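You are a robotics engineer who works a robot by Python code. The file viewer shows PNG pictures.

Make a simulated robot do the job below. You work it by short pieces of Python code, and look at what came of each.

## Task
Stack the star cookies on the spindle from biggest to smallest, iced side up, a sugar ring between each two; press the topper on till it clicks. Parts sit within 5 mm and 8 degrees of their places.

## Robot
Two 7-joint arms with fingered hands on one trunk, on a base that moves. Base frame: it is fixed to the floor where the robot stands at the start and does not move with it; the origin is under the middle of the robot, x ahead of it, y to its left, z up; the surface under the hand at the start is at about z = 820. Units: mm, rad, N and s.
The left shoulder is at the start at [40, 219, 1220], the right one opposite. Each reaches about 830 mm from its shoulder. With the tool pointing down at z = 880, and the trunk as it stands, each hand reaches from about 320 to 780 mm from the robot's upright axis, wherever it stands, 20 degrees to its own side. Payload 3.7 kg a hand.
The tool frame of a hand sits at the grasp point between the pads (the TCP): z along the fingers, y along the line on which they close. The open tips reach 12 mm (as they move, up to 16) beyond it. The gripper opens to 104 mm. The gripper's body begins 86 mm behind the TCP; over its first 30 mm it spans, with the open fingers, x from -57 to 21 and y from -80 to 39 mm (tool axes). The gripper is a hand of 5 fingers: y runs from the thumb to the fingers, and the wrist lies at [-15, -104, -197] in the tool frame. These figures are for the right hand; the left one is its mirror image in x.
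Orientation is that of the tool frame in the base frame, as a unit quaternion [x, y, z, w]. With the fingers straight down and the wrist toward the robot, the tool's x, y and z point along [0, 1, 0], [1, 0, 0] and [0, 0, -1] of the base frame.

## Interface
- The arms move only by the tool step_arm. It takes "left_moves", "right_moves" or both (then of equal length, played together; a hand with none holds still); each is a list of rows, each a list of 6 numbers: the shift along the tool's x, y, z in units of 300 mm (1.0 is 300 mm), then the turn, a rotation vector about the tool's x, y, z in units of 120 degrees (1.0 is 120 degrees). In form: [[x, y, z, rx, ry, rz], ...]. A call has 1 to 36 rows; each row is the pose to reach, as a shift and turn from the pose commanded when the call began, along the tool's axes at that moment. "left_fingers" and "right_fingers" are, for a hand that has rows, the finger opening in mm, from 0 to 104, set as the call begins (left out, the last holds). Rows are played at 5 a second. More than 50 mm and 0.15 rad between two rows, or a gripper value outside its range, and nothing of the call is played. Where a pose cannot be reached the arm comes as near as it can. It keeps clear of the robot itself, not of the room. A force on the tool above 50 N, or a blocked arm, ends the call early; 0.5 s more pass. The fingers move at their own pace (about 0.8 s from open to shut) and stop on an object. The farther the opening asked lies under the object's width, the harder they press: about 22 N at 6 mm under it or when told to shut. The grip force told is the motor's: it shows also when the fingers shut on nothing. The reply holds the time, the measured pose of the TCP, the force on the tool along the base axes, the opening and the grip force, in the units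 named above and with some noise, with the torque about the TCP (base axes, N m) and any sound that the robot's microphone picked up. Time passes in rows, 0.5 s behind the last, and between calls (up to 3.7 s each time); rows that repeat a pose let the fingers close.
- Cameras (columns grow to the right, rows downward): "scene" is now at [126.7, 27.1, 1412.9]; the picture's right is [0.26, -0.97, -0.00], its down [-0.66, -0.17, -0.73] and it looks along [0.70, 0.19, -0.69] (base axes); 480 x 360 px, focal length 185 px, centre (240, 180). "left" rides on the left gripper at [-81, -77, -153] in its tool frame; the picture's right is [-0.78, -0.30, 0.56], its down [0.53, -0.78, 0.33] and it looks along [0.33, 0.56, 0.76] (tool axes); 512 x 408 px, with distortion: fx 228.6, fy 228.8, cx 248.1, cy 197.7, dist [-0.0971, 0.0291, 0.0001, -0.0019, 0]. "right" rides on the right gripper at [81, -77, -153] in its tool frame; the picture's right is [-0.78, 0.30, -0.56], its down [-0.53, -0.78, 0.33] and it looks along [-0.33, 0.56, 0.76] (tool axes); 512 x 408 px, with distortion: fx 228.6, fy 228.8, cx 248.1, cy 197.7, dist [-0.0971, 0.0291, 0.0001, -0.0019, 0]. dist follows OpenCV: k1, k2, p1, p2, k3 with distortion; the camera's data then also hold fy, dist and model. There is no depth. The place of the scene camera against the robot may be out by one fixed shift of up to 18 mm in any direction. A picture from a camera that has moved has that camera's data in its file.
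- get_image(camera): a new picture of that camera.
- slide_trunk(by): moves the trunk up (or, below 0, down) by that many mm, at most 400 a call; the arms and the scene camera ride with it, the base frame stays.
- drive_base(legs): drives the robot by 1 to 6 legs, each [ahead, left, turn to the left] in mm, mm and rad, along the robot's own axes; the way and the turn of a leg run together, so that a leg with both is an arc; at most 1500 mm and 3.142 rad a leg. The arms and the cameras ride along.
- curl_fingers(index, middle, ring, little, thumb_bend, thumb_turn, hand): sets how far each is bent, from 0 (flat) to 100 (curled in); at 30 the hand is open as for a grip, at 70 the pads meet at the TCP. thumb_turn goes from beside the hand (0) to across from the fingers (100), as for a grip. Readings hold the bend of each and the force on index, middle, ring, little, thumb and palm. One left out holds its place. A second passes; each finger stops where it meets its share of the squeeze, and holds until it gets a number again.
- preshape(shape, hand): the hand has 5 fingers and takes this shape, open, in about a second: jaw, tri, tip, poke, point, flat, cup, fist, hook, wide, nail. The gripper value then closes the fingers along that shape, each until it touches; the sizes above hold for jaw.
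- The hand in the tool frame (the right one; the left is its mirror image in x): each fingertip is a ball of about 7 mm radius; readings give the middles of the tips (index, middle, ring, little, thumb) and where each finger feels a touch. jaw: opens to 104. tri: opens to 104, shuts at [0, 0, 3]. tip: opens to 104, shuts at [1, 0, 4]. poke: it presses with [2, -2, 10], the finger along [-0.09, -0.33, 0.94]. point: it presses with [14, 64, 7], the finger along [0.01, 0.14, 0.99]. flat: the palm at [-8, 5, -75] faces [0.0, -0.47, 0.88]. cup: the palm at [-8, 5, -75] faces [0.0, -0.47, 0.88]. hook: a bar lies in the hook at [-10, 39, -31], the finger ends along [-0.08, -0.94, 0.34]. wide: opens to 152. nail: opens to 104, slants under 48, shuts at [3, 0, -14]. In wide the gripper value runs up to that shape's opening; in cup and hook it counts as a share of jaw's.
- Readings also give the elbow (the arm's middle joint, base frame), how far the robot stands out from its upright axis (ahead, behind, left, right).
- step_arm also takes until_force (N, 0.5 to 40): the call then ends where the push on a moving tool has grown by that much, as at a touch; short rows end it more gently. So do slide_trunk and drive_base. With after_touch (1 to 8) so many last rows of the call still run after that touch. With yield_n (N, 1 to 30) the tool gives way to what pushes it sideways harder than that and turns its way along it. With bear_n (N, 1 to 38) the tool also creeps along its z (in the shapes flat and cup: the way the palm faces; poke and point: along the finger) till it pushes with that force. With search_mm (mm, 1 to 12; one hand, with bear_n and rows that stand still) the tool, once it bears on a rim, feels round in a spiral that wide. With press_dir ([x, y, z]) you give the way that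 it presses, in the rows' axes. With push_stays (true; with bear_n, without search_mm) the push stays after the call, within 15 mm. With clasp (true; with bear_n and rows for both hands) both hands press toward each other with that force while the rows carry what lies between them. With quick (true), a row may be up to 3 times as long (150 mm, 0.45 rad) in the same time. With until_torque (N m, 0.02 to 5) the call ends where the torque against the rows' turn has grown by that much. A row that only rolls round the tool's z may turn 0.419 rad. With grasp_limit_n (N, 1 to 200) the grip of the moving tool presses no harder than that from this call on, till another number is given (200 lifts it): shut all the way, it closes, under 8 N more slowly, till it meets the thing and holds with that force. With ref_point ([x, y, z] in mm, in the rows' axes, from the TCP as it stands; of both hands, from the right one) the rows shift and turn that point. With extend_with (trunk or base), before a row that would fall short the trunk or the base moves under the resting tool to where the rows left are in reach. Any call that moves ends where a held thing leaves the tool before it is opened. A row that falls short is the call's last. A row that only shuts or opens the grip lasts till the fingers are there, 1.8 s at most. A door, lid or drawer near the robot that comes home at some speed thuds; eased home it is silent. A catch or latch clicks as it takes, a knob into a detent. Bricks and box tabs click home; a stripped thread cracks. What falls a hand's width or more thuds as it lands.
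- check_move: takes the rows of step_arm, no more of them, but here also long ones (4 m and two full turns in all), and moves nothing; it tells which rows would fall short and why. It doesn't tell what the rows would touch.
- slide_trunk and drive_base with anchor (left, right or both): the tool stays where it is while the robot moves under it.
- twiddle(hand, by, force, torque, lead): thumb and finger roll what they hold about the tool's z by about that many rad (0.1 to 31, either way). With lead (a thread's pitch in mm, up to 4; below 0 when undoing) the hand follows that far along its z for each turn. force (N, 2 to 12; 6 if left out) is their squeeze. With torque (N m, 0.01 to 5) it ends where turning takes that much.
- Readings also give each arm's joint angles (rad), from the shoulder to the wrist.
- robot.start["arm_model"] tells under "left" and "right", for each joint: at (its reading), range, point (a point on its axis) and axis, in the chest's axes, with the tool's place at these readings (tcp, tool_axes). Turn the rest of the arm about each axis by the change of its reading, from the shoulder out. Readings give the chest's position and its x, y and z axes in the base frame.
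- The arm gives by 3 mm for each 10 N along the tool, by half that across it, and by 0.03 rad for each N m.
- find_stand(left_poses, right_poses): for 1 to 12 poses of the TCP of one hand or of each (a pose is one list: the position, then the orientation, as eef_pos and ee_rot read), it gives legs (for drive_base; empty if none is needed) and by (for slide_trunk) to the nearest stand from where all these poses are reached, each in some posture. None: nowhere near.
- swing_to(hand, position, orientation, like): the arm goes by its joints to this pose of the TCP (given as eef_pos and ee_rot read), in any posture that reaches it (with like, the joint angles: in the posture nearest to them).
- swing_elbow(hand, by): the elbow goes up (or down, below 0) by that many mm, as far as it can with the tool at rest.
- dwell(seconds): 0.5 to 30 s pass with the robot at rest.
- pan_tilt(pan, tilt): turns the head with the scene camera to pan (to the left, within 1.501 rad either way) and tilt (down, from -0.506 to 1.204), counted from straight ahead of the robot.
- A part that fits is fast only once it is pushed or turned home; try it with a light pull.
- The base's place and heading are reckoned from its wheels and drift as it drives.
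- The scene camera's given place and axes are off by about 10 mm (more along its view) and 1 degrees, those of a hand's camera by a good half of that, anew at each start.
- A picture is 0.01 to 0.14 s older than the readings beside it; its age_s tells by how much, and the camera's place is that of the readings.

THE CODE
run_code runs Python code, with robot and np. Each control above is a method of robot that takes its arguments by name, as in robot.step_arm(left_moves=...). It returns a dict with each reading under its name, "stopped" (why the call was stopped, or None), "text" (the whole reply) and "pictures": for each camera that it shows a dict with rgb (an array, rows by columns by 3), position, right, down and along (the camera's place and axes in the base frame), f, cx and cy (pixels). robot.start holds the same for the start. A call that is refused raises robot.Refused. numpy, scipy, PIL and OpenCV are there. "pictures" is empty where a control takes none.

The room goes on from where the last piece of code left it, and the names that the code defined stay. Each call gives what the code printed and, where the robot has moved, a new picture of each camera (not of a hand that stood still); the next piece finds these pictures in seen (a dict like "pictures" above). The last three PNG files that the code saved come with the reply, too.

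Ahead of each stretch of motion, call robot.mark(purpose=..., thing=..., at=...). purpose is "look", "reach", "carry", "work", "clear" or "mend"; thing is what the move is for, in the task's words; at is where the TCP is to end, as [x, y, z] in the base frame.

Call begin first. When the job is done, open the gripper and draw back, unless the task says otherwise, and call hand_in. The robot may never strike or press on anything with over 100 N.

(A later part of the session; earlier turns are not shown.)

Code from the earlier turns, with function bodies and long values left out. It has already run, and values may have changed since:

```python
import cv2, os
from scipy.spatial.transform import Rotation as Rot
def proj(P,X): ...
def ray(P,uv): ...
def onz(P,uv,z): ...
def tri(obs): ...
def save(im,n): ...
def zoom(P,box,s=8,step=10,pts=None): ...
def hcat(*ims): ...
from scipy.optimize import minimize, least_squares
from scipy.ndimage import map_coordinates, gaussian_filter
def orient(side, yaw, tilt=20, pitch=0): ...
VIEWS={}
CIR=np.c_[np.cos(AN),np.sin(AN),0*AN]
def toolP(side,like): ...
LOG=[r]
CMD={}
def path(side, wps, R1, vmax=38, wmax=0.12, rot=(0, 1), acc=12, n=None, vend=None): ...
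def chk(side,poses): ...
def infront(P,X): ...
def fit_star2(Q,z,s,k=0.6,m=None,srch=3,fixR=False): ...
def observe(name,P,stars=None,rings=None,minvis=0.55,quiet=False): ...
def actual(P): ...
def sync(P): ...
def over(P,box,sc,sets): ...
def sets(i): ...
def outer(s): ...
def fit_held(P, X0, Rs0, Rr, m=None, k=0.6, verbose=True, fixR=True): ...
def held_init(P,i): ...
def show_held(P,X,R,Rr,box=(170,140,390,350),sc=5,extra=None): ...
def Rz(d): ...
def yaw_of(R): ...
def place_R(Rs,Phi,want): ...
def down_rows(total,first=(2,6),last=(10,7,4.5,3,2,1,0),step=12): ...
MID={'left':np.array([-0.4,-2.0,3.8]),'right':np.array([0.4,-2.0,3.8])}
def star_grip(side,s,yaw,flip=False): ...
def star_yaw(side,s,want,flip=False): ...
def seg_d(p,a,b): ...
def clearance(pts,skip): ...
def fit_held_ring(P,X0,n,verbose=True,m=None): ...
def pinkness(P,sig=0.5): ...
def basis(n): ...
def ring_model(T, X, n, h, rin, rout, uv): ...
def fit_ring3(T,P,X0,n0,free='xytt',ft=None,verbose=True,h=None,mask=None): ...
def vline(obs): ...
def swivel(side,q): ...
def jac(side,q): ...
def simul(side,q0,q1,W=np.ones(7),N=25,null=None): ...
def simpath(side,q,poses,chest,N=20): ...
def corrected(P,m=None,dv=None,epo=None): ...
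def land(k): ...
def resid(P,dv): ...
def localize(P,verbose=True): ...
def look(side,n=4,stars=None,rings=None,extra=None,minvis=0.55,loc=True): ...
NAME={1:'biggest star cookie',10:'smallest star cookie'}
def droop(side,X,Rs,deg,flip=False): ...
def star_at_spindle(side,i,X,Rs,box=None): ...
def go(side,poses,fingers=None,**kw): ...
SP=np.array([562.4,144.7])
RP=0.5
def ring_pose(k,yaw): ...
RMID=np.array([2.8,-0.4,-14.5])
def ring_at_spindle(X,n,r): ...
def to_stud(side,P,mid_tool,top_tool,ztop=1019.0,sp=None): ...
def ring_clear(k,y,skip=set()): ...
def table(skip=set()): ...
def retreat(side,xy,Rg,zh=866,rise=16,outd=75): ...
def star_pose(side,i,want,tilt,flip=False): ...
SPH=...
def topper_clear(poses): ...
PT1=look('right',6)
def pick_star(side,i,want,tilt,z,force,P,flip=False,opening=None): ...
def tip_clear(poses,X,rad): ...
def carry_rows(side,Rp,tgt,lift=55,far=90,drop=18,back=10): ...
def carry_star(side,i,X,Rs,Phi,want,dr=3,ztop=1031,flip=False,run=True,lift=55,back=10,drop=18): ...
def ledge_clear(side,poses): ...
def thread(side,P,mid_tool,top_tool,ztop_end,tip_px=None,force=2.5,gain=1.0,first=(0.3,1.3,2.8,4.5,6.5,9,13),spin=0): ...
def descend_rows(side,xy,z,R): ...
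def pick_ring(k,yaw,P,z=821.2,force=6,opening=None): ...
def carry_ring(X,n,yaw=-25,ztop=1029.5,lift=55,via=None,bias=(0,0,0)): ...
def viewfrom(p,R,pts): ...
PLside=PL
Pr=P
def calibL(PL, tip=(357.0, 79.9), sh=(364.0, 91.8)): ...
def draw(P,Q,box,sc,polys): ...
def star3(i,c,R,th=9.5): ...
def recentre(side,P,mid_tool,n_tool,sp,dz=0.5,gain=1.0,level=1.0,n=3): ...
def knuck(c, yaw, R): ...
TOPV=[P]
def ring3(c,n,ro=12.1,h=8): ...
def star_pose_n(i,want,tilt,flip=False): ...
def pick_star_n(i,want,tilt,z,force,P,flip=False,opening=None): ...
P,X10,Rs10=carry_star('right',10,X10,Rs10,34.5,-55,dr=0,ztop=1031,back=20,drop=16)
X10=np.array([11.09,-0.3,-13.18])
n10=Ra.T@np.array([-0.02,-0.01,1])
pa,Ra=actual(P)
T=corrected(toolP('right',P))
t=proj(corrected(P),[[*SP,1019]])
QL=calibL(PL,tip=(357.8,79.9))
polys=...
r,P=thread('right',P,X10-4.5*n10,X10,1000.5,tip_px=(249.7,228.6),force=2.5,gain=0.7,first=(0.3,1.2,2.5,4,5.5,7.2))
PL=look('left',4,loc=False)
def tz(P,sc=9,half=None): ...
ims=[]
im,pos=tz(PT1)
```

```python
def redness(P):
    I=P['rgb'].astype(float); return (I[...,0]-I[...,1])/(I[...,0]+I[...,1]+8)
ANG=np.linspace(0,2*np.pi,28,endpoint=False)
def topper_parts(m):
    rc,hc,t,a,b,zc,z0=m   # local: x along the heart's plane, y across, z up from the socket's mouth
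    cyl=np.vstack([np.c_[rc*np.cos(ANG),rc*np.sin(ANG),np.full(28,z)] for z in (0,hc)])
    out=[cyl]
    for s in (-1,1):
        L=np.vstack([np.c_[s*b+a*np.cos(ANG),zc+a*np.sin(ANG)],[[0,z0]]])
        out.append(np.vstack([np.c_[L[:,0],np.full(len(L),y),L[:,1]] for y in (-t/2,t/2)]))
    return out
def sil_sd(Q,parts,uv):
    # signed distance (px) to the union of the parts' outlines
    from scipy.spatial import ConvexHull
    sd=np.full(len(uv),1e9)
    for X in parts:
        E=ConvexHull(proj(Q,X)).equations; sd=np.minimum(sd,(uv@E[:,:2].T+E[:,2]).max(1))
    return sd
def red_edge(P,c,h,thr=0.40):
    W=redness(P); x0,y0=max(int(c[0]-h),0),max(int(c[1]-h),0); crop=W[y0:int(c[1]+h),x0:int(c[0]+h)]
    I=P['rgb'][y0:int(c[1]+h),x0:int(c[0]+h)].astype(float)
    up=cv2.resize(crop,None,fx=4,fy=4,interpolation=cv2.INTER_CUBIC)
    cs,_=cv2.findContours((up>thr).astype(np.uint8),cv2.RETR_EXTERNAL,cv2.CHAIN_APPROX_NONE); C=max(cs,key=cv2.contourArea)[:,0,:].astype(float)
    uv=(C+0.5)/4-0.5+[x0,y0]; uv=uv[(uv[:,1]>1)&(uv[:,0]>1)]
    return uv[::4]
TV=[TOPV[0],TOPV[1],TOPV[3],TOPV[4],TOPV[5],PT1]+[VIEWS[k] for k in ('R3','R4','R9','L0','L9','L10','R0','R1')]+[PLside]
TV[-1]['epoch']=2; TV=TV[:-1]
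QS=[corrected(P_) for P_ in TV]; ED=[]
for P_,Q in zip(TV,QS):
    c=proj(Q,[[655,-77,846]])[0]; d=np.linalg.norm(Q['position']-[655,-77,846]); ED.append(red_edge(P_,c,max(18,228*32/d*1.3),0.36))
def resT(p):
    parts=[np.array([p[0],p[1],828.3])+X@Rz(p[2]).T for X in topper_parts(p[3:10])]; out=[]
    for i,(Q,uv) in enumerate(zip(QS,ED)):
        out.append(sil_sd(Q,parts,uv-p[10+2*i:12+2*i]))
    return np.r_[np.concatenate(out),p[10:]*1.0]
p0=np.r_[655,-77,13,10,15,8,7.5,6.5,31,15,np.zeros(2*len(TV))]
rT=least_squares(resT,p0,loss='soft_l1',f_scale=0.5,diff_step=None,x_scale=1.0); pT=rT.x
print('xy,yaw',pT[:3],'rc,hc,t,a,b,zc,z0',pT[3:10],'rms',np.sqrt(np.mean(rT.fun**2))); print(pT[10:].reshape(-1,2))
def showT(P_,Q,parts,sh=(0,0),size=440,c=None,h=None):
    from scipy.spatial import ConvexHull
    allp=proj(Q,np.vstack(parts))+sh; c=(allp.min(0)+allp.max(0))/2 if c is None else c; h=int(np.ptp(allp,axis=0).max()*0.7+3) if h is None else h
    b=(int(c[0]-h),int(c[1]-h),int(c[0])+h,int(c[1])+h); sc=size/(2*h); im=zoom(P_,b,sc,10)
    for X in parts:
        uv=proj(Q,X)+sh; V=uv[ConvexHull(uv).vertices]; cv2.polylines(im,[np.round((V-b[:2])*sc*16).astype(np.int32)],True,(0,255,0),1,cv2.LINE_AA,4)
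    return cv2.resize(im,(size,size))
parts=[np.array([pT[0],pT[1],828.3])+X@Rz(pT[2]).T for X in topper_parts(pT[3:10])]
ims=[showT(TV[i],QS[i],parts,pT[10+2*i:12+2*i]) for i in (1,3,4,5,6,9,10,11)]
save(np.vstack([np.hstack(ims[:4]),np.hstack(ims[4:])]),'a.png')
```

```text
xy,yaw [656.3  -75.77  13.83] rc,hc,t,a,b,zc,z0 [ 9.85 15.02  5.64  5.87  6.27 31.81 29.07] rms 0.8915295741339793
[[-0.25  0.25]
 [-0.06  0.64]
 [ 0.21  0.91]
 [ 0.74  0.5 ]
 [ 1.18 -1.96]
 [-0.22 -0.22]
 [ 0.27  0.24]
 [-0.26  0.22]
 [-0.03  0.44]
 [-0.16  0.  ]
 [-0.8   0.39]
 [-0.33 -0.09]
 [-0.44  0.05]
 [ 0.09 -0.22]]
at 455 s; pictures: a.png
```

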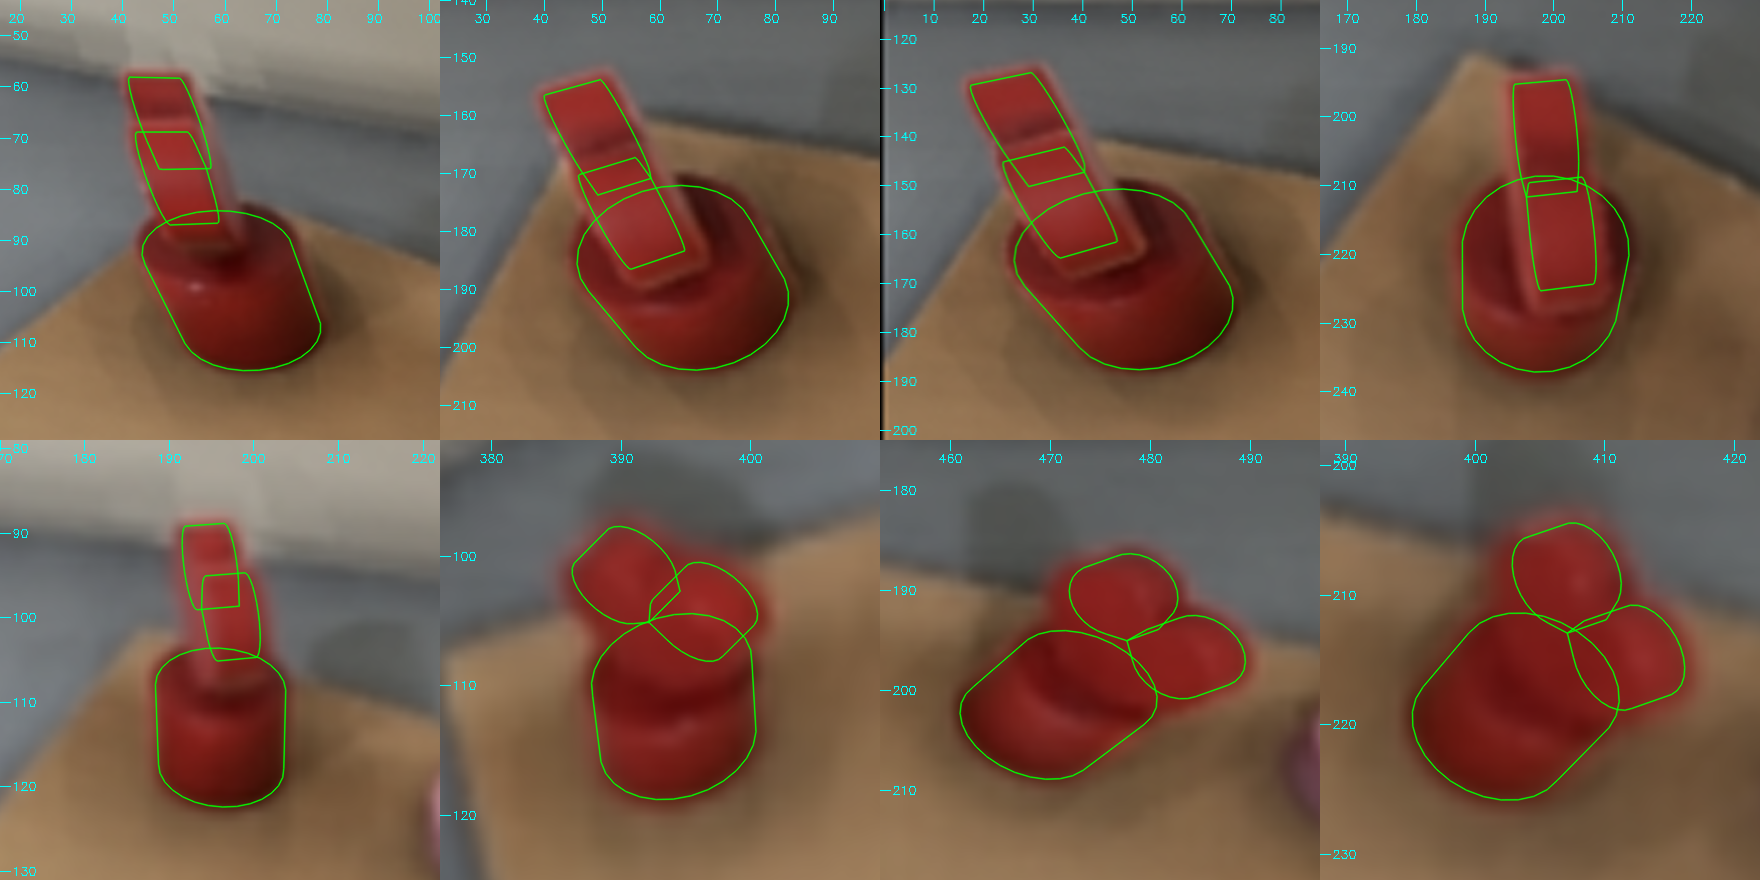

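```python
Q=corrected(TOPV[5]); print('wall foot',onz(Q,[(5,113),(100,114),(200,116.5),(300,118.5),(360,119.5)],820).round())
Q=corrected(TOPV[4]); print('wall foot',onz(Q,[(5,135),(100,132),(200,130),(300,130),(350,131)],820).round())
QLs=corrected(PLside)
print('bracket',tri([(QLs,(351,35)),(corrected(Pr),(459,59))]),tri([(QLs,(341,17)),(corrected(Pr),(494,29))]))
save(hcat(zoom(TOPV[6],(290,0,460,110),5,10),zoom(PLside,(180,0,370,60),5,10)),'a.png')
def posterview(P,box): return zoom(P,box,8,10)
print([ (k,VIEWS[k]['cam']) for k in VIEWS])
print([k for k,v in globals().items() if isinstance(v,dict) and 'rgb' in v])
```

```text
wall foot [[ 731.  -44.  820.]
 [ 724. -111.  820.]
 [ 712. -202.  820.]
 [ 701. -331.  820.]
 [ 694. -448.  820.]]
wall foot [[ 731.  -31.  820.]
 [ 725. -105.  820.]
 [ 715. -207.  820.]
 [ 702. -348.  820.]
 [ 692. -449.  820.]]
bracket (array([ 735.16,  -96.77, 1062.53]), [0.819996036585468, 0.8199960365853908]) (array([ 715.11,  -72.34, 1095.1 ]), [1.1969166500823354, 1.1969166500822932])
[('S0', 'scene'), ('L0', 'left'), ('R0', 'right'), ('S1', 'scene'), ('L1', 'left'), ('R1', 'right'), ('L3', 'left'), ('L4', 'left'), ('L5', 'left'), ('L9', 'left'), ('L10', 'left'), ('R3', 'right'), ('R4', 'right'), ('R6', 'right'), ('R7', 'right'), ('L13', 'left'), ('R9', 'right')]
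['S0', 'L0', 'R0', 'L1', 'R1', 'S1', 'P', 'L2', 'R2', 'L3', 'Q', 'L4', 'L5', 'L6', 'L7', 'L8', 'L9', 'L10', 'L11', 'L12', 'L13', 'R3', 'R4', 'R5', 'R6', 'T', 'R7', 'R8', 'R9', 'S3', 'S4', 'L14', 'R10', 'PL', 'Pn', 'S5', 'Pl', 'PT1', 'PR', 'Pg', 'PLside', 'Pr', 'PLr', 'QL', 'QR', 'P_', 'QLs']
at 455 s; pictures: a.png
```

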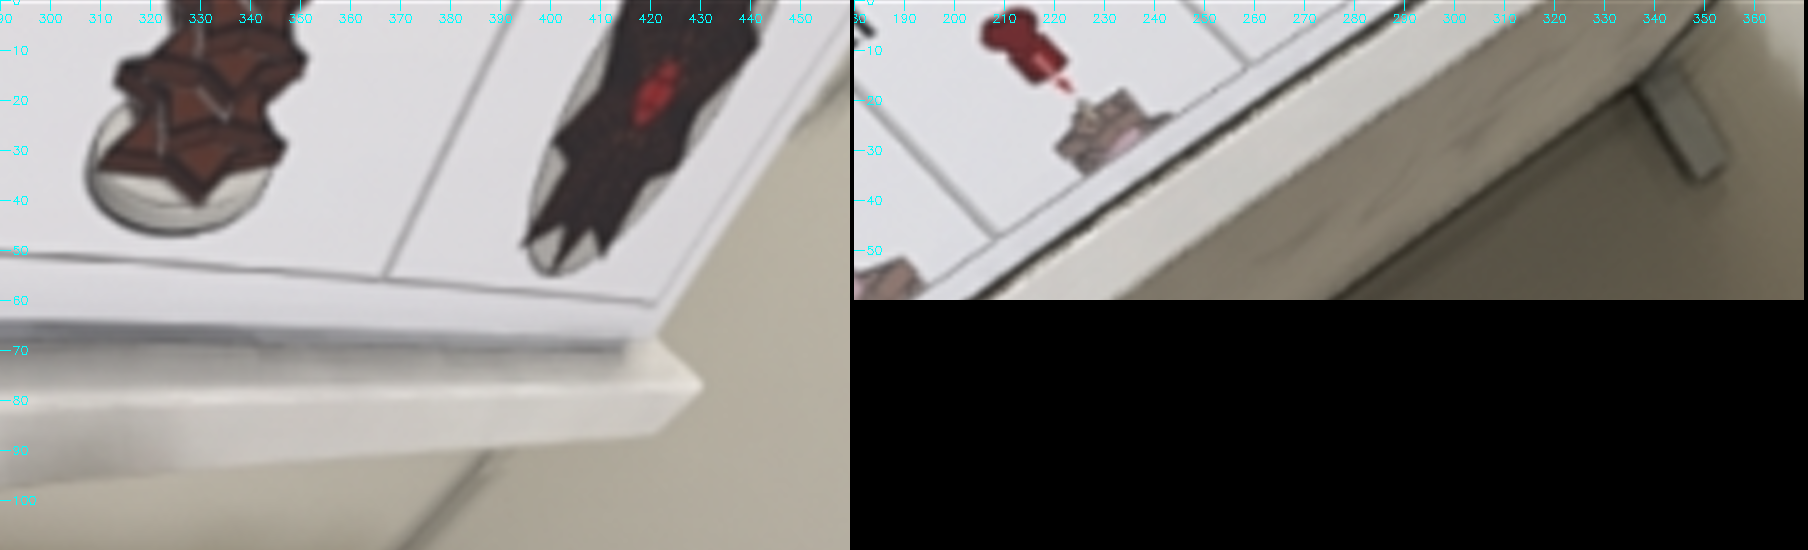

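```python
def wall_clear(poses,S=None):
    S=SPH if S is None else S
    return round(min(((727+0.095*(X[:,1]+76)-X[:,0])*0.995-S[:,3]).min() for X in (p+S[:,:3]@R.T for p,R in poses)),1)
TP=np.array([656.3,-75.8])
for tilt in (8,12,17):
    for yaw in (-10,-15,-20,-25,-30,-35,-40,-48):
        R=orient('right',yaw,tilt,0.2); off=R@MID['right']
        pick=[(np.array([*TP,z])-off,R) for z in (838,880)]; pl=[(np.array([*SP,z])-off,R) for z in (1016,1032,1044)]
        print(tilt,yaw,'pick wall',wall_clear(pick),'ledge',[ledge_clear('right',[q]) for q in pick],'place ledge',[float(ledge_clear('right',[q])) for q in pl])
```

```text
8 -10 pick wall 7.9 ledge [np.float64(20.4), np.float64(-10.1)] place ledge [10.3, 3.7, -1.1]
8 -15 pick wall 8.7 ledge [np.float64(21.7), np.float64(-7.9)] place ledge [11.1, 4.3, -0.3]
8 -20 pick wall 10.0 ledge [np.float64(22.7), np.float64(-6.4)] place ledge [12.3, 5.0, 0.9]
8 -25 pick wall 11.6 ledge [np.float64(23.3), np.float64(-5.5)] place ledge [13.6, 6.1, 2.3]
8 -30 pick wall 13.6 ledge [np.float64(23.4), np.float64(-5.4)] place ledge [15.2, 7.5, 4.2]
8 -35 pick wall 15.9 ledge [np.float64(23.0), np.float64(-6.0)] place ledge [16.9, 9.2, 6.3]
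8 -40 pick wall 18.6 ledge [np.float64(22.1), np.float64(-7.4)] place ledge [18.9, 11.3, 8.6]
8 -48 pick wall 23.6 ledge [np.float64(19.8), np.float64(-11.0)] place ledge [22.3, 15.2, 13.0]
12 -10 pick wall 8.1 ledge [np.float64(25.5), np.float64(-4.8)] place ledge [10.8, 4.3, -0.8]
12 -15 pick wall 9.2 ledge [np.float64(26.2), np.float64(-3.7)] place ledge [12.2, 5.1, 0.4]
12 -20 pick wall 10.6 ledge [np.float64(27.6), np.float64(-1.6)] place ledge [13.8, 6.1, 1.9]
12 -25 pick wall 12.5 ledge [np.float64(28.8), np.float64(0.2)] place ledge [15.7, 7.5, 3.8]
12 -30 pick wall 14.7 ledge [np.float64(29.5), np.float64(1.3)] place ledge [17.7, 9.2, 5.9]
12 -35 pick wall 17.3 ledge [np.float64(29.8), np.float64(1.5)] place ledge [19.9, 11.3, 8.4]
12 -40 pick wall 20.2 ledge [np.float64(29.4), np.float64(1.1)] place ledge [22.3, 13.6, 11.1]
12 -48 pick wall 25.5 ledge [np.float64(27.8), np.float64(-1.3)] place ledge [26.4, 18.0, 15.9]
17 -10 pick wall 8.4 ledge [np.float64(35.2), np.float64(5.8)] place ledge [11.6, 5.3, -0.4]
17 -15 pick wall 9.7 ledge [np.float64(35.0), np.float64(5.4)] place ledge [13.6, 6.4, 1.3]
17 -20 pick wall 11.5 ledge [np.float64(35.5), np.float64(6.1)] place ledge [15.9, 7.8, 3.3]
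17 -25 pick wall 13.6 ledge [np.float64(36.7), np.float64(7.9)] place ledge [18.3, 9.5, 5.6]
17 -30 pick wall 16.1 ledge [np.float64(38.3), np.float64(10.1)] place ledge [20.9, 11.6, 8.2]
17 -35 pick wall 18.9 ledge [np.float64(39.3), np.float64(11.5)] place ledge [23.7, 14.0, 11.0]
17 -40 pick wall 22.1 ledge [np.float64(39.7), np.float64(12.1)] place ledge [26.6, 16.8, 14.1]
17 -48 pick wall 27.7 ledge [np.float64(39.1), np.float64(11.3)] place ledge [30.6, 21.7, 19.5]
at 455 s; pictures: none, as the robot has not moved
```

```python
PC10=P
Rt=orient('right',-12,17,RP); xyT=TP-(Rt@RMID)[:2]; eT=np.array([*xyT,869.])
SN=SPH.copy(); SN[0]=[3,44,-40,10]
p,Rc=CMD['right']; out=Rz(yaw_of(Rc))@np.array([0,-1.,0])
pp0=[(p+[0,0,.6],Rc),(p+[0,0,1.8],Rc)]
CMD['right']=(p+[0,0,1.8],Rc)
pp=path('right',[p+[0,0,18],p+[0,0,23]+22*out,[520,55,1008],[545,-30,935],[600,-68,884],[640,-76,877],eT],Rt,rot=(0.15,0.9),acc=12,vmax=42)
CMD['right']=(p,Rc); ppT=pp0+pp
def stack_clear(q,R):
    S=np.vstack([SPH,[[2,28,-14,8],[1,-28,-15,8],[-4,-52,-22,13]]]); X=q+S[:,:3]@R.T
    r_=np.linalg.norm(X[:,:2]-SP,axis=1); rad=np.interp(X[:,2]-S[:,3],[820,846,1005,1005.1,1019,1019.1],[72,70,25,4,3,-99])
    return round((r_-rad-S[:,3]).min())
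for q,R in ppT: print(q.round(),round(yaw_of(R)),'ledge',ledge_clear('right',[(q,R)]),'wall',wall_clear([(q,R)],SN),'topper',round(topper_clear([(q,R)])),'stack',stack_clear(q,R))
chk('right',ppT)
```

```text
[555. 139. 991.] -54 ledge 48.1 wall 158.3 topper 228 stack -5
[555. 139. 992.] -54 ledge 48.1 wall 158.3 topper 229 stack -5
[555. 139. 994.] -54 ledge 48.2 wall 158.3 topper 230 stack -4
[555. 139. 998.] -54 ledge 47.2 wall 158.6 topper 232 stack -3
[ 554.  138. 1003.] -54 ledge 46.2 wall 159.7 topper 235 stack 19
[ 550.  135. 1009.] -54 ledge 48.0 wall 163.4 topper 238 stack 22
[ 542.  128. 1012.] -54 ledge 53.0 wall 170.4 topper 237 stack 28
[ 536.  115. 1012.] -54 ledge 57.0 wall 175.4 topper 231 stack 35
[ 531.   97. 1011.] -54 ledge 60.6 wall 179.0 topper 223 stack 46
[ 526.   77. 1008.] -52 ledge 63.2 wall 180.4 topper 211 stack 62
[ 525.   54. 1000.] -49 ledge 64.2 wall 177.2 topper 194 stack 80
[528.  31. 986.] -45 ledge 63.1 wall 169.4 topper 172 stack 74
[533.   9. 969.] -38 ledge 65.3 wall 158.5 topper 147 stack 88
[542. -11. 950.] -32 ledge 67.3 wall 145.3 topper 121 stack 103
[553. -30. 932.] -25 ledge 68.4 wall 129.7 topper 95 stack 116
[567. -45. 915.] -20 ledge 63.9 wall 112.2 topper 70 stack 126
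[583. -56. 900.] -16 ledge 55.1 wall 93.9 topper 47 stack 133
[599. -65. 889.] -13 ledge 47.2 wall 76.4 topper 29 stack 139
[615. -71. 882.] -12 ledge 39.7 wall 60.1 topper 15 stack 129
[629. -73. 879.] -12 ledge 31.1 wall 45.9 topper 8 stack 130
[639. -75. 876.] -12 ledge 23.9 wall 35.1 topper 7 stack 131
[647. -75. 873.] -12 ledge 19.6 wall 27.6 topper 8 stack 132
[652. -75. 871.] -12 ledge 17.1 wall 22.7 topper 10 stack 111
[655. -75. 870.] -12 ledge 15.7 wall 19.6 topper 11 stack 111
[657. -74. 869.] -12 ledge 14.9 wall 17.3 topper 10 stack 111
25 every row is in reach
right fingertips at the last pose, as now bent (base frame): [[675.0, -79.0, 881.0], [649.0, -98.0, 921.0], [644.0, -115.0, 923.0], [639.0, -127.0, 924.0], [637.0, -71.0, 883.0]]
at 455 s; pictures: scene
```

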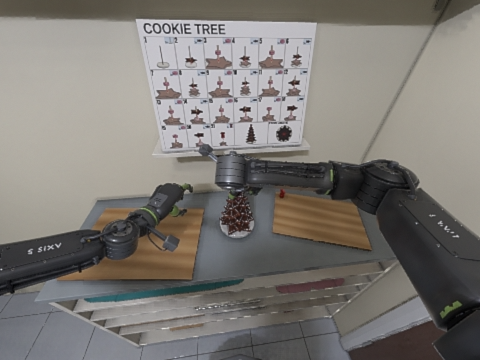

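```python
robot.mark(purpose='clear',thing=NAME[10],at=list(eT))
r=go('right',ppT,fingers=42)
P=look('right',6); PH=P
PL=look('left',6,loc=False); PLfull=PL; save(zoom(PL,(320,50,420,150),8,10),'b.png')
mT=np.array([10.3,15.4,6.6,6.4,6.4,31.8,16.])
parts=[np.array([*TP,828.3])+X@Rz(13.8).T for X in topper_parts(mT)]
save(showT(P,corrected(P),parts,size=800),'a.png')
```

```text
t=460.9 right rows=25 pos=[657.5 -76.6 868.1] err=[ 0.36 -2.22 -0.9 ] F=[-0.8, -0.8, -0.1] gap=42.2 grip=0.1 ff=[0.1, 0.0, 0.0, 0.1, 0.1, 0.0] tips=[1.1, 28.3, -13.5],[0.6, -28.9, -15.1] elbow=[263.3, -183.2, 1147.5] out=[500.0, 493.0]
loc right [] [0. 0. 0. 0. 0. 0.] chi 0.0
at 461 s; pictures: scene, right, b.png, a.png
```

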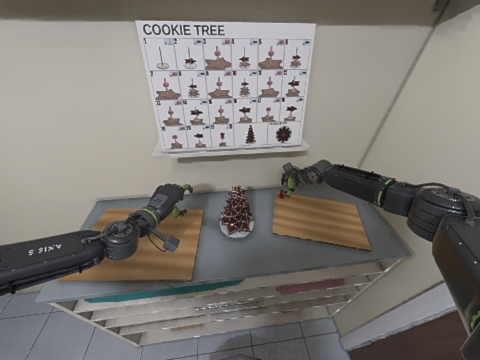

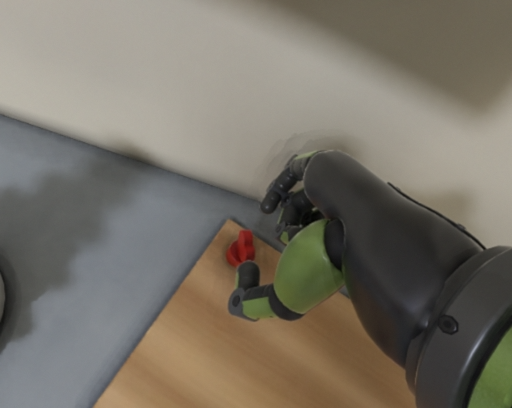

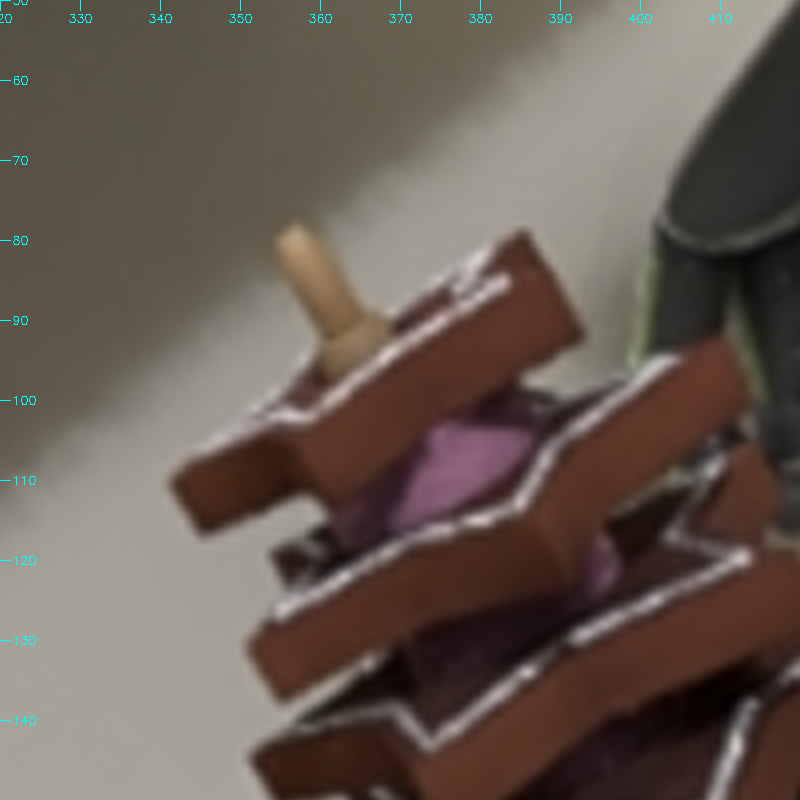

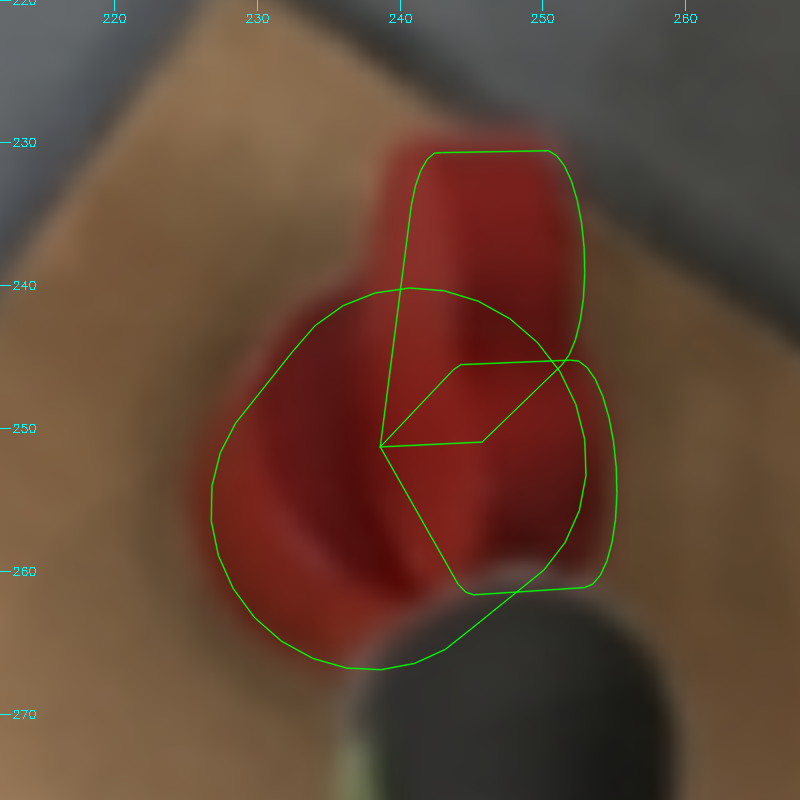

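```python
Q=corrected(P); c=proj(Q,[[*TP,843]])[0]; TP=onz(Q,c+[-0.9,-0.4],843)[0,:2]; print(TP)
xyT=TP-(Rt@RMID)[:2]; sync(P)
robot.mark(purpose='reach',thing='topper',at=[*xyT,822.8])
r=go('right',descend_rows('right',xyT,822.8,Rt),until_force=4)
P=look('right',6); pa,Ra=actual(P); print('tcp',pa,'pinch',pa+Ra@RMID,'TP',TP)
parts=[np.array([*TP,828.3])+X@Rz(13.8).T for X in topper_parts(mT)]
save(showT(P,corrected(P),parts,size=800),'a.png'); PH2=P
```

```text
[656.5  -74.94]
sync right [ 1.4  -0.66 -1.93] [ 1.75  6.18 -1.31]
t=464.3 right rows=9 pos=[654.1 -72.3 825.3] err=[-3.24  1.22  2.5 ] F=[0.2, -0.7, -0.8] gap=42.2 grip=0.1 ff=[0.0, 0.0, 0.1, 0.1, 0.0, 0.0] tips=[1.1, 28.3, -13.5],[0.6, -28.9, -15.1] elbow=[273.0, -175.3, 1125.1] out=[500.0, 479.0]
loc right [] [0. 0. 0. 0. 0. 0.] chi 0.0
tcp [656.69 -72.24 824.75] pinch [655.96 -73.7  839.43] TP [656.5  -74.94]
at 464 s; pictures: scene, right, a.png
```

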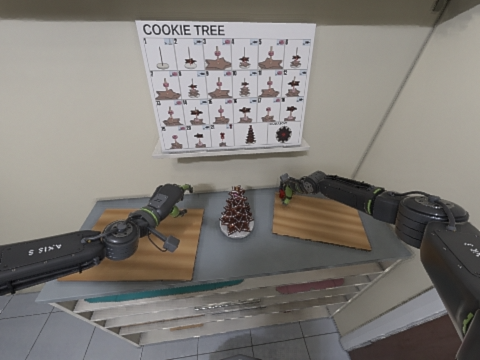

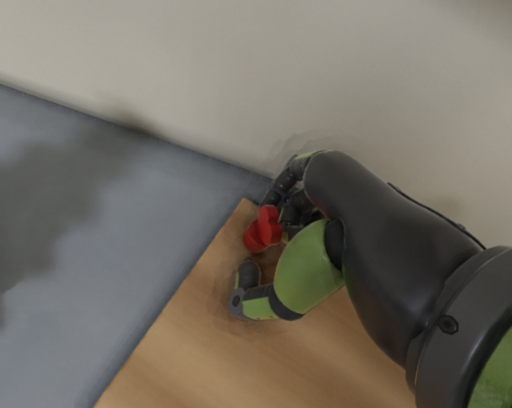

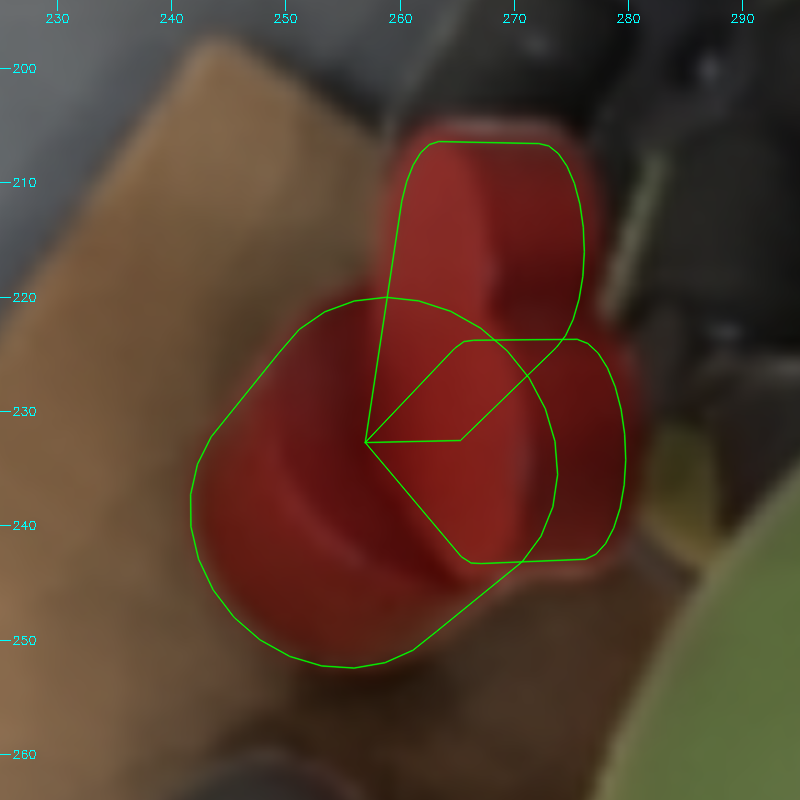

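```python
sync(P); p,Rc=CMD['right']; d=np.array([0.5,-1.3,-1.6])
r=go('right',[(p+d,Rc)]*5,fingers=0,grasp_limit_n=7.5)
P=look('right',6); pa,Ra=actual(P); print('tcp',pa,'pinch',pa+Ra@RMID,'TP',TP); PH3=P
mT=np.array([10.3,15.6,7.6,7.2,6.3,32.0,15.])
parts=[np.array([*TP,828.3])+X@Rz(13.8).T for X in topper_parts(mT)]
save(showT(P,corrected(P),parts,size=800),'a.png')
```

```text
sync right [-0.65  1.28  1.95] [ 2.36  7.48 -0.02]
t=465.7 right rows=5 pos=[655.  -74.  824.3] err=[-2.19 -0.46  1.15] F=[0.8, 0.9, 0.4] gap=15.6 grip=5.9 ff=[2.3, 0.0, 0.0, 0.0, 2.1, 0.1] tips=[3.2, 13.3, -12.6],[2.4, -18.5, -13.5] elbow=[271.6, -176.0, 1124.4] out=[500.0, 479.0]
    right_touch [[1.4, 7.5, -13.4], None, None, None, [2.3, -12.0, -15.3]]
loc right [] [0. 0. 0. 0. 0. 0.] chi 0.0
tcp [656.52 -73.95 823.24] pinch [655.76 -75.38 837.93] TP [656.5  -74.94]
at 466 s; pictures: scene, right, a.png
```

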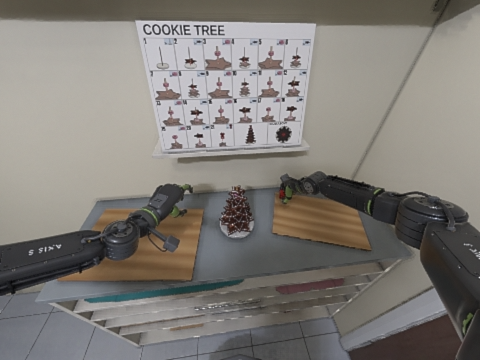

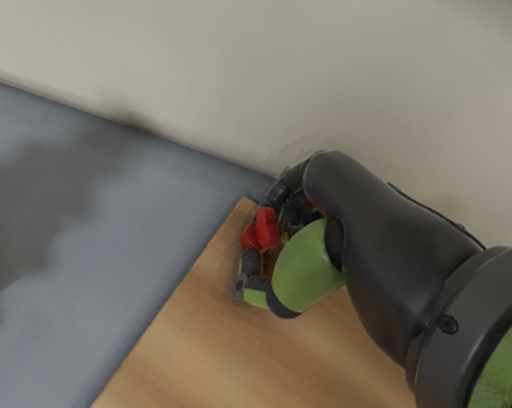

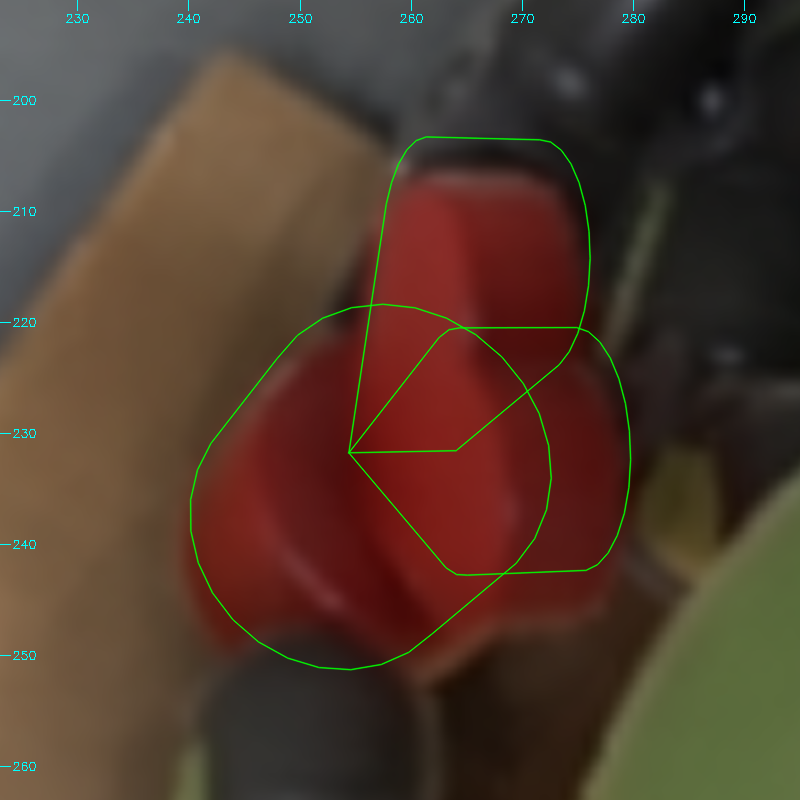

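```python
def edges2(P,c,h,thr=0.33):
    uv=red_edge(P,c,h,thr); n=len(uv); t=np.roll(uv,-2,0)-np.roll(uv,2,0); ok=np.linalg.norm(t,axis=1)<7
    t/=np.linalg.norm(t,axis=1)[:,None]+1e-9; nr_=np.c_[t[:,1],-t[:,0]]
    W=redness(P); g=lambda A,q: map_coordinates(A,[q[...,1],q[...,0]],order=1,mode='nearest')
    sg=np.sign(g(W,uv-2*nr_)-g(W,uv+2*nr_)); nr_*=sg[:,None]
    s=np.arange(-2.6,2.61,0.2); q=uv[:,None]+s[None,:,None]*nr_[:,None]
    C=np.stack([g(P['rgb'][...,k].astype(float),q) for k in range(3)],-1)
    ci,co=C[:,:2].mean(1),C[:,-2:].mean(1); d=co-ci; a=np.clip(((C-ci[:,None])*d[:,None]).sum(-1)/(d*d).sum(-1)[:,None],0,1)
    off=s[-1]+0.1-a.sum(1)*0.2
    return (uv+off[:,None]*nr_)[ok],co[ok]
TV2=[TOPV[0],TOPV[1],TOPV[4],TOPV[5],PT1,PH2]+[VIEWS[k] for k in ('R3','R4','R9','L0','L9','L10','R1')]
QS=[corrected(P_) for P_ in TV2]; ED=[]
for P_,Q in zip(TV2,QS):
    c=proj(Q,[[656,-75,846]])[0]; d=np.linalg.norm(Q['position']-[655,-77,846]); ED.append(edges2(P_,c,max(18,228*32/d*1.3))[0])
def topper_parts(m):
    rc,hc,t,a,b,zc,w0=m   # heart: two lobes and a foot of half-width w0 on the socket's top
    cyl=np.vstack([np.c_[rc*np.cos(ANG),rc*np.sin(ANG),np.full(28,z)] for z in (0,hc)])
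    out=[cyl]
    for s in (-1,1):
        L=np.vstack([np.c_[s*b+a*np.cos(ANG),zc+a*np.sin(ANG)],[[s*w0,hc],[-s*w0,hc]]])
        out.append(np.vstack([np.c_[L[:,0],np.full(len(L),y),L[:,1]] for y in (-t/2,t/2)]))
    return out
p0=np.r_[656.5,-75,13.8,10.3,15.6,7.5,7.2,6.3,32,3,np.zeros(2*len(TV2))]
rT=least_squares(resT,p0,loss='soft_l1',f_scale=0.3); pT=rT.x
print('xy,yaw',pT[:3],'rc,hc,t,a,b,zc,w0',pT[3:10],'rms',np.sqrt(np.mean(rT.fun**2))); mT=pT[3:10].copy()
parts=[np.array([pT[0],pT[1],828.3])+X@Rz(pT[2]).T for X in topper_parts(mT)]
ims=[showT(TV2[i],QS[i],parts,pT[10+2*i:12+2*i]) for i in (1,3,4,5,6,9,10,11)]
save(np.vstack([np.hstack(ims[:4]),np.hstack(ims[4:])]),'a.png')
def tparts(X,Rm): return [X+V@Rm.T for V in topper_parts(mT)]
def held_edges(P,X,Rm,ft):
    T=corrected(toolP('right',P)); c=proj(T,X+19*Rm[:,2])[0]; uv,co=edges2(P,c,36)
    v=ray(T,uv); ok=np.linalg.norm(np.cross(v,np.array(ft[4])-T['position']),axis=1)>9.8
    return T,uv[ok]
def fit_topper(P,X0,R0,ft,extra=None,wz=1.0,wt=0.15):
    T,uv=held_edges(P,X0,R0,ft)
    def pose(p):
        R=R0@Rot.from_rotvec(p[3:]/20).as_matrix(); return X0+R0@p[:3]+(R0-R)@np.array([0,0,9.5]),R
    def f(p):
        X,R=pose(p); pr=tparts(X,R); o=[sil_sd(T,pr,uv),[wz*p[2]*3,wt*p[3],wt*p[4]]]
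        if extra is not None: o.append(extra(pr))
        return np.concatenate(o)
    r=least_squares(f,np.zeros(6),loss='soft_l1',f_scale=0.3,diff_step=None); X,R=pose(r.x)
    print('topper mouth in tool',X,'shift',r.x[:3],'rot deg',np.degrees(r.x[3:]/20),'rms',np.sqrt(np.mean(r.fun**2)).round(2))
    return X,R,T,uv
pa,Ra=actual(PH3)
XT,RTp,T,uv=fit_topper(PH3,Ra.T@(np.array([654.3,-75,828.3])-pa),Ra.T@Rz(13.8),LOG[-1]['right_fingertips'])
print('world',pa+Ra@XT,np.degrees(Ra@RTp[:,2]))
save(showT(PH3,T,tparts(XT,RTp),size=800),'b.png')
```

```text
xy,yaw [655.76 -76.62  14.48] rc,hc,t,a,b,zc,w0 [10.15 17.12  6.3   7.79  5.39 31.31 -0.  ] rms 0.8076601403917597
topper mouth in tool [ 1.43 -3.96 -7.92] shift [-1.59  1.34  2.92] rot deg [0.18 0.01 3.2 ] rms 0.98
world [652.43 -74.04 831.22] [ 0.06 -0.17 57.3 ]
at 466 s; pictures: a.png, b.png
```

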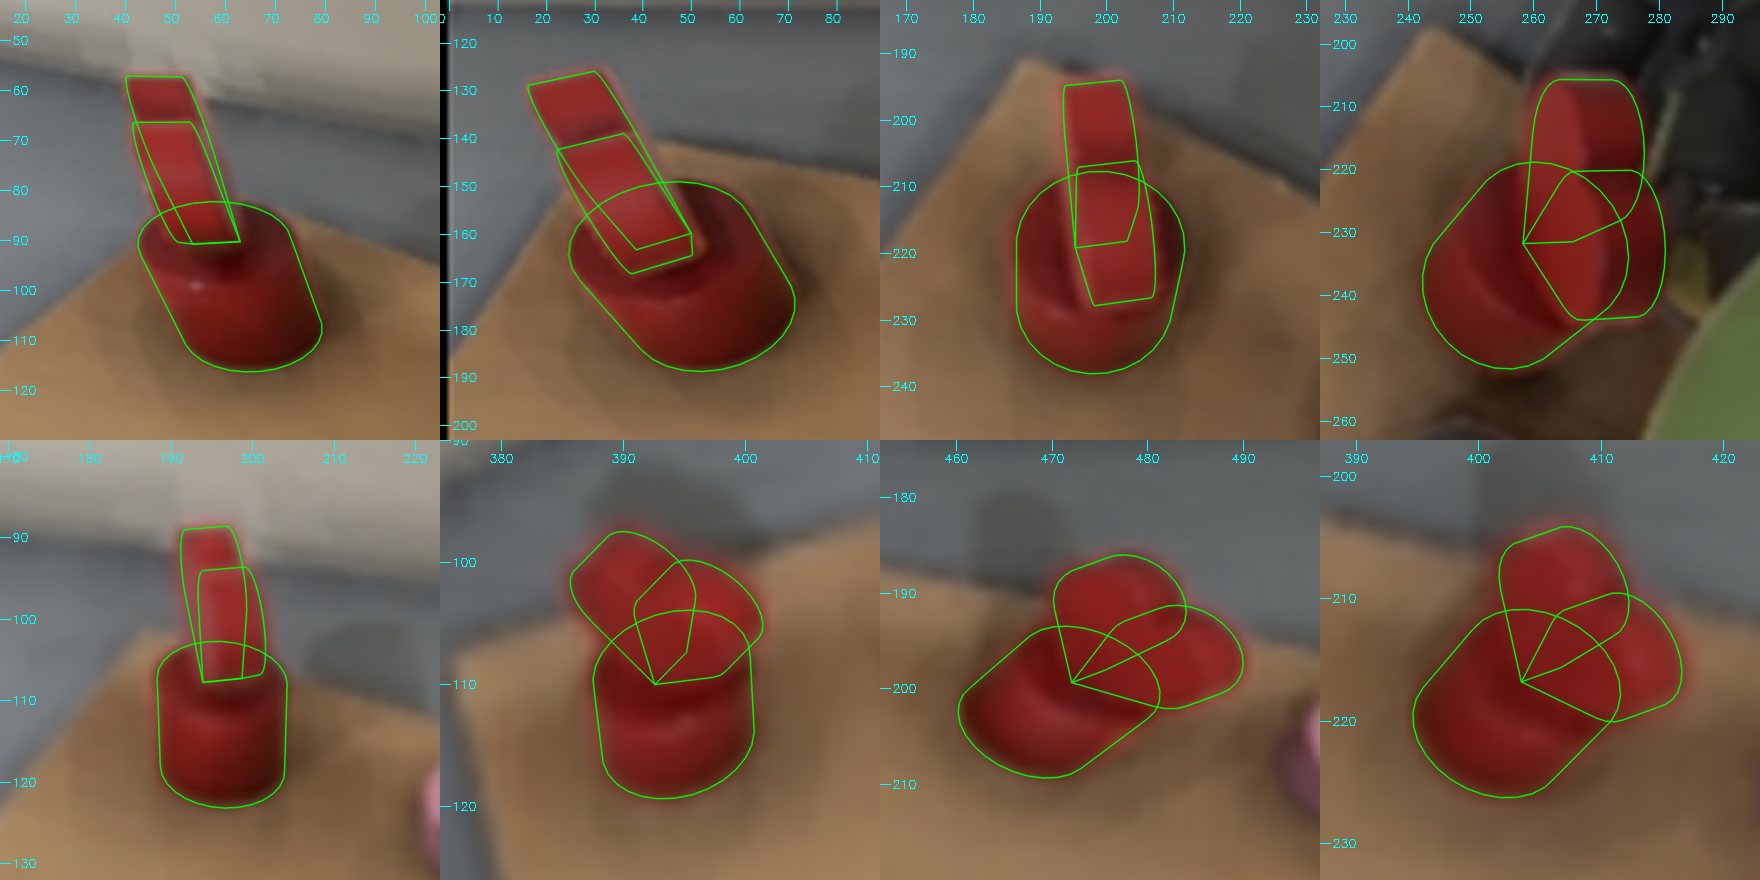

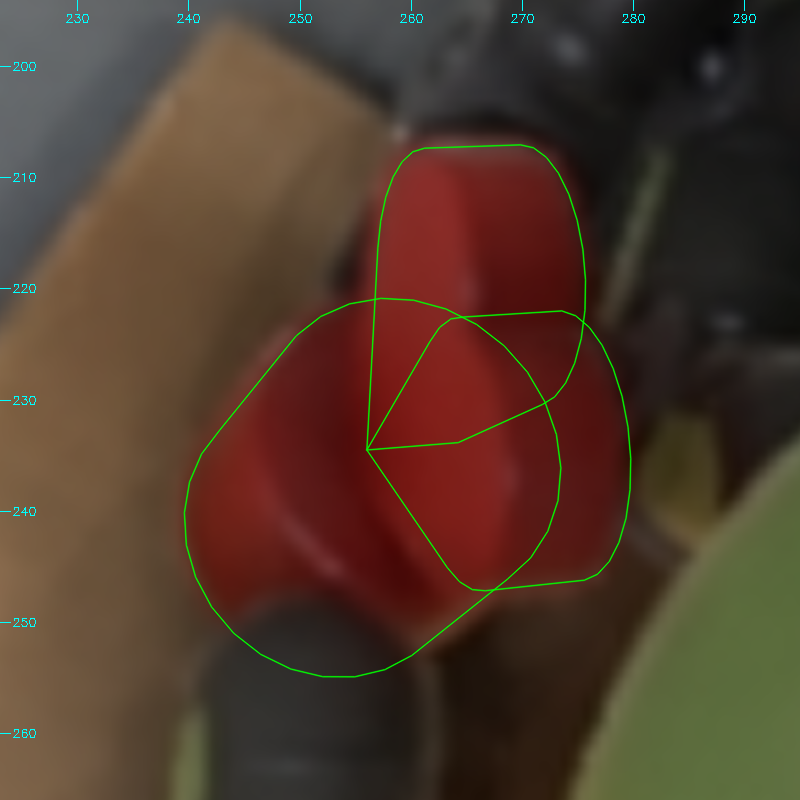

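```python
mT=np.array([10.35,16.6,6.9,7.9,5.5,31.3,1.0])
pa,Ra=actual(PH3)
XT,RTp,T,uv=fit_topper(PH3,Ra.T@(np.array([654.3,-75,828.3])-pa),Ra.T@Rz(13.8),LOG[-1]['right_fingertips'],wz=30,wt=3)
print('world',pa+Ra@XT,np.degrees(Ra@RTp[:,2])); save(showT(PH3,T,tparts(XT,RTp),size=800),'b.png')
sync(PH3); p,Rc=CMD['right']
SPm=np.array([561.8,144.6])
Rp=Rz(-34)@Rc; tgt=np.array([*SPm,1023.0])-Rp@XT
pp=path('right',[p+[0,0,26],[625,-72,862],[565,-45,925],[535,55,1028],tgt+[0,0,17],tgt+[0,0,9],tgt],Rp,rot=(0.15,0.88),acc=10,vmax=42); ppC=pp
for q,R in pp: print(q.round(),round(yaw_of(R)),'ledge',ledge_clear('right',[(q,R)]),'wall',wall_clear([(q,R)],SN),'stack',stack_clear(q,R),'mouth',(q+R@XT).round())
chk('right',pp)
```

```text
topper mouth in tool [-0.02 -2.47 -5.3 ] shift [-0.5   0.12  0.  ] rot deg [0.27 0.05 2.44] rms 0.48
world [653.77 -74.96 828.3 ] [ 0.12 -0.25 57.3 ]
sync right [-0.67 -0.4   0.09] [ 1.22  5.48 -0.15]
[656. -74. 827.] -12 ledge 48.2 wall 18.1 stack 98 mouth [654. -75. 832.]
[656. -74. 832.] -12 ledge 44.0 wall 18.5 stack 100 mouth [653. -75. 837.]
[654. -74. 840.] -12 ledge 37.9 wall 20.3 stack 102 mouth [651. -75. 845.]
[647. -73. 852.] -12 ledge 33.3 wall 27.4 stack 104 mouth [644. -74. 857.]
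[631. -71. 861.] -12 ledge 38.2 wall 43.8 stack 104 mouth [628. -72. 866.]
[612. -66. 876.] -12 ledge 45.4 wall 62.9 stack 123 mouth [609. -67. 881.]
[592. -57. 897.] -14 ledge 49.2 wall 84.4 stack 133 mouth [589. -58. 902.]
[574. -42. 921.] -19 ledge 57.5 wall 105.2 stack 125 mouth [571. -43. 926.]
[560. -21. 948.] -25 ledge 51.9 wall 123.0 stack 110 mouth [557. -21. 953.]
[550.   4. 975.] -31 ledge 47.4 wall 137.8 stack 93 mouth [547.   4. 980.]
[ 544.   30. 1000.] -38 ledge 39.5 wall 149.6 stack 95 mouth [ 541.   30. 1005.]
[ 543.   58. 1019.] -42 ledge 37.6 wall 156.7 stack 120 mouth [ 540.   59. 1024.]
[ 546.   86. 1029.] -45 ledge 32.8 wall 157.4 stack 116 mouth [ 543.   87. 1034.]
[ 553.  109. 1032.] -46 ledge 27.7 wall 153.1 stack 123 mouth [ 550.  110. 1037.]
[ 559.  128. 1033.] -46 ledge 23.5 wall 148.8 stack 116 mouth [ 556.  128. 1038.]
[ 563.  140. 1033.] -46 ledge 20.9 wall 145.7 stack 111 mouth [ 561.  141. 1038.]
[ 565.  144. 1027.] -46 ledge 23.5 wall 144.9 stack 108 mouth [ 562.  145. 1032.]
[ 565.  144. 1021.] -46 ledge 27.0 wall 144.9 stack 108 mouth [ 562.  145. 1026.]
[ 565.  144. 1018.] -46 ledge 29.0 wall 144.9 stack 108 mouth [ 562.  145. 1023.]
19 every row is in reach
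right fingertips at the last pose, as now bent (base frame): [[573.0, 134.0, 1031.0], [547.0, 131.0, 1060.0], [531.0, 121.0, 1064.0], [522.0, 114.0, 1066.0], [550.0, 156.0, 1031.0]]
at 466 s; pictures: scene, b.png
```

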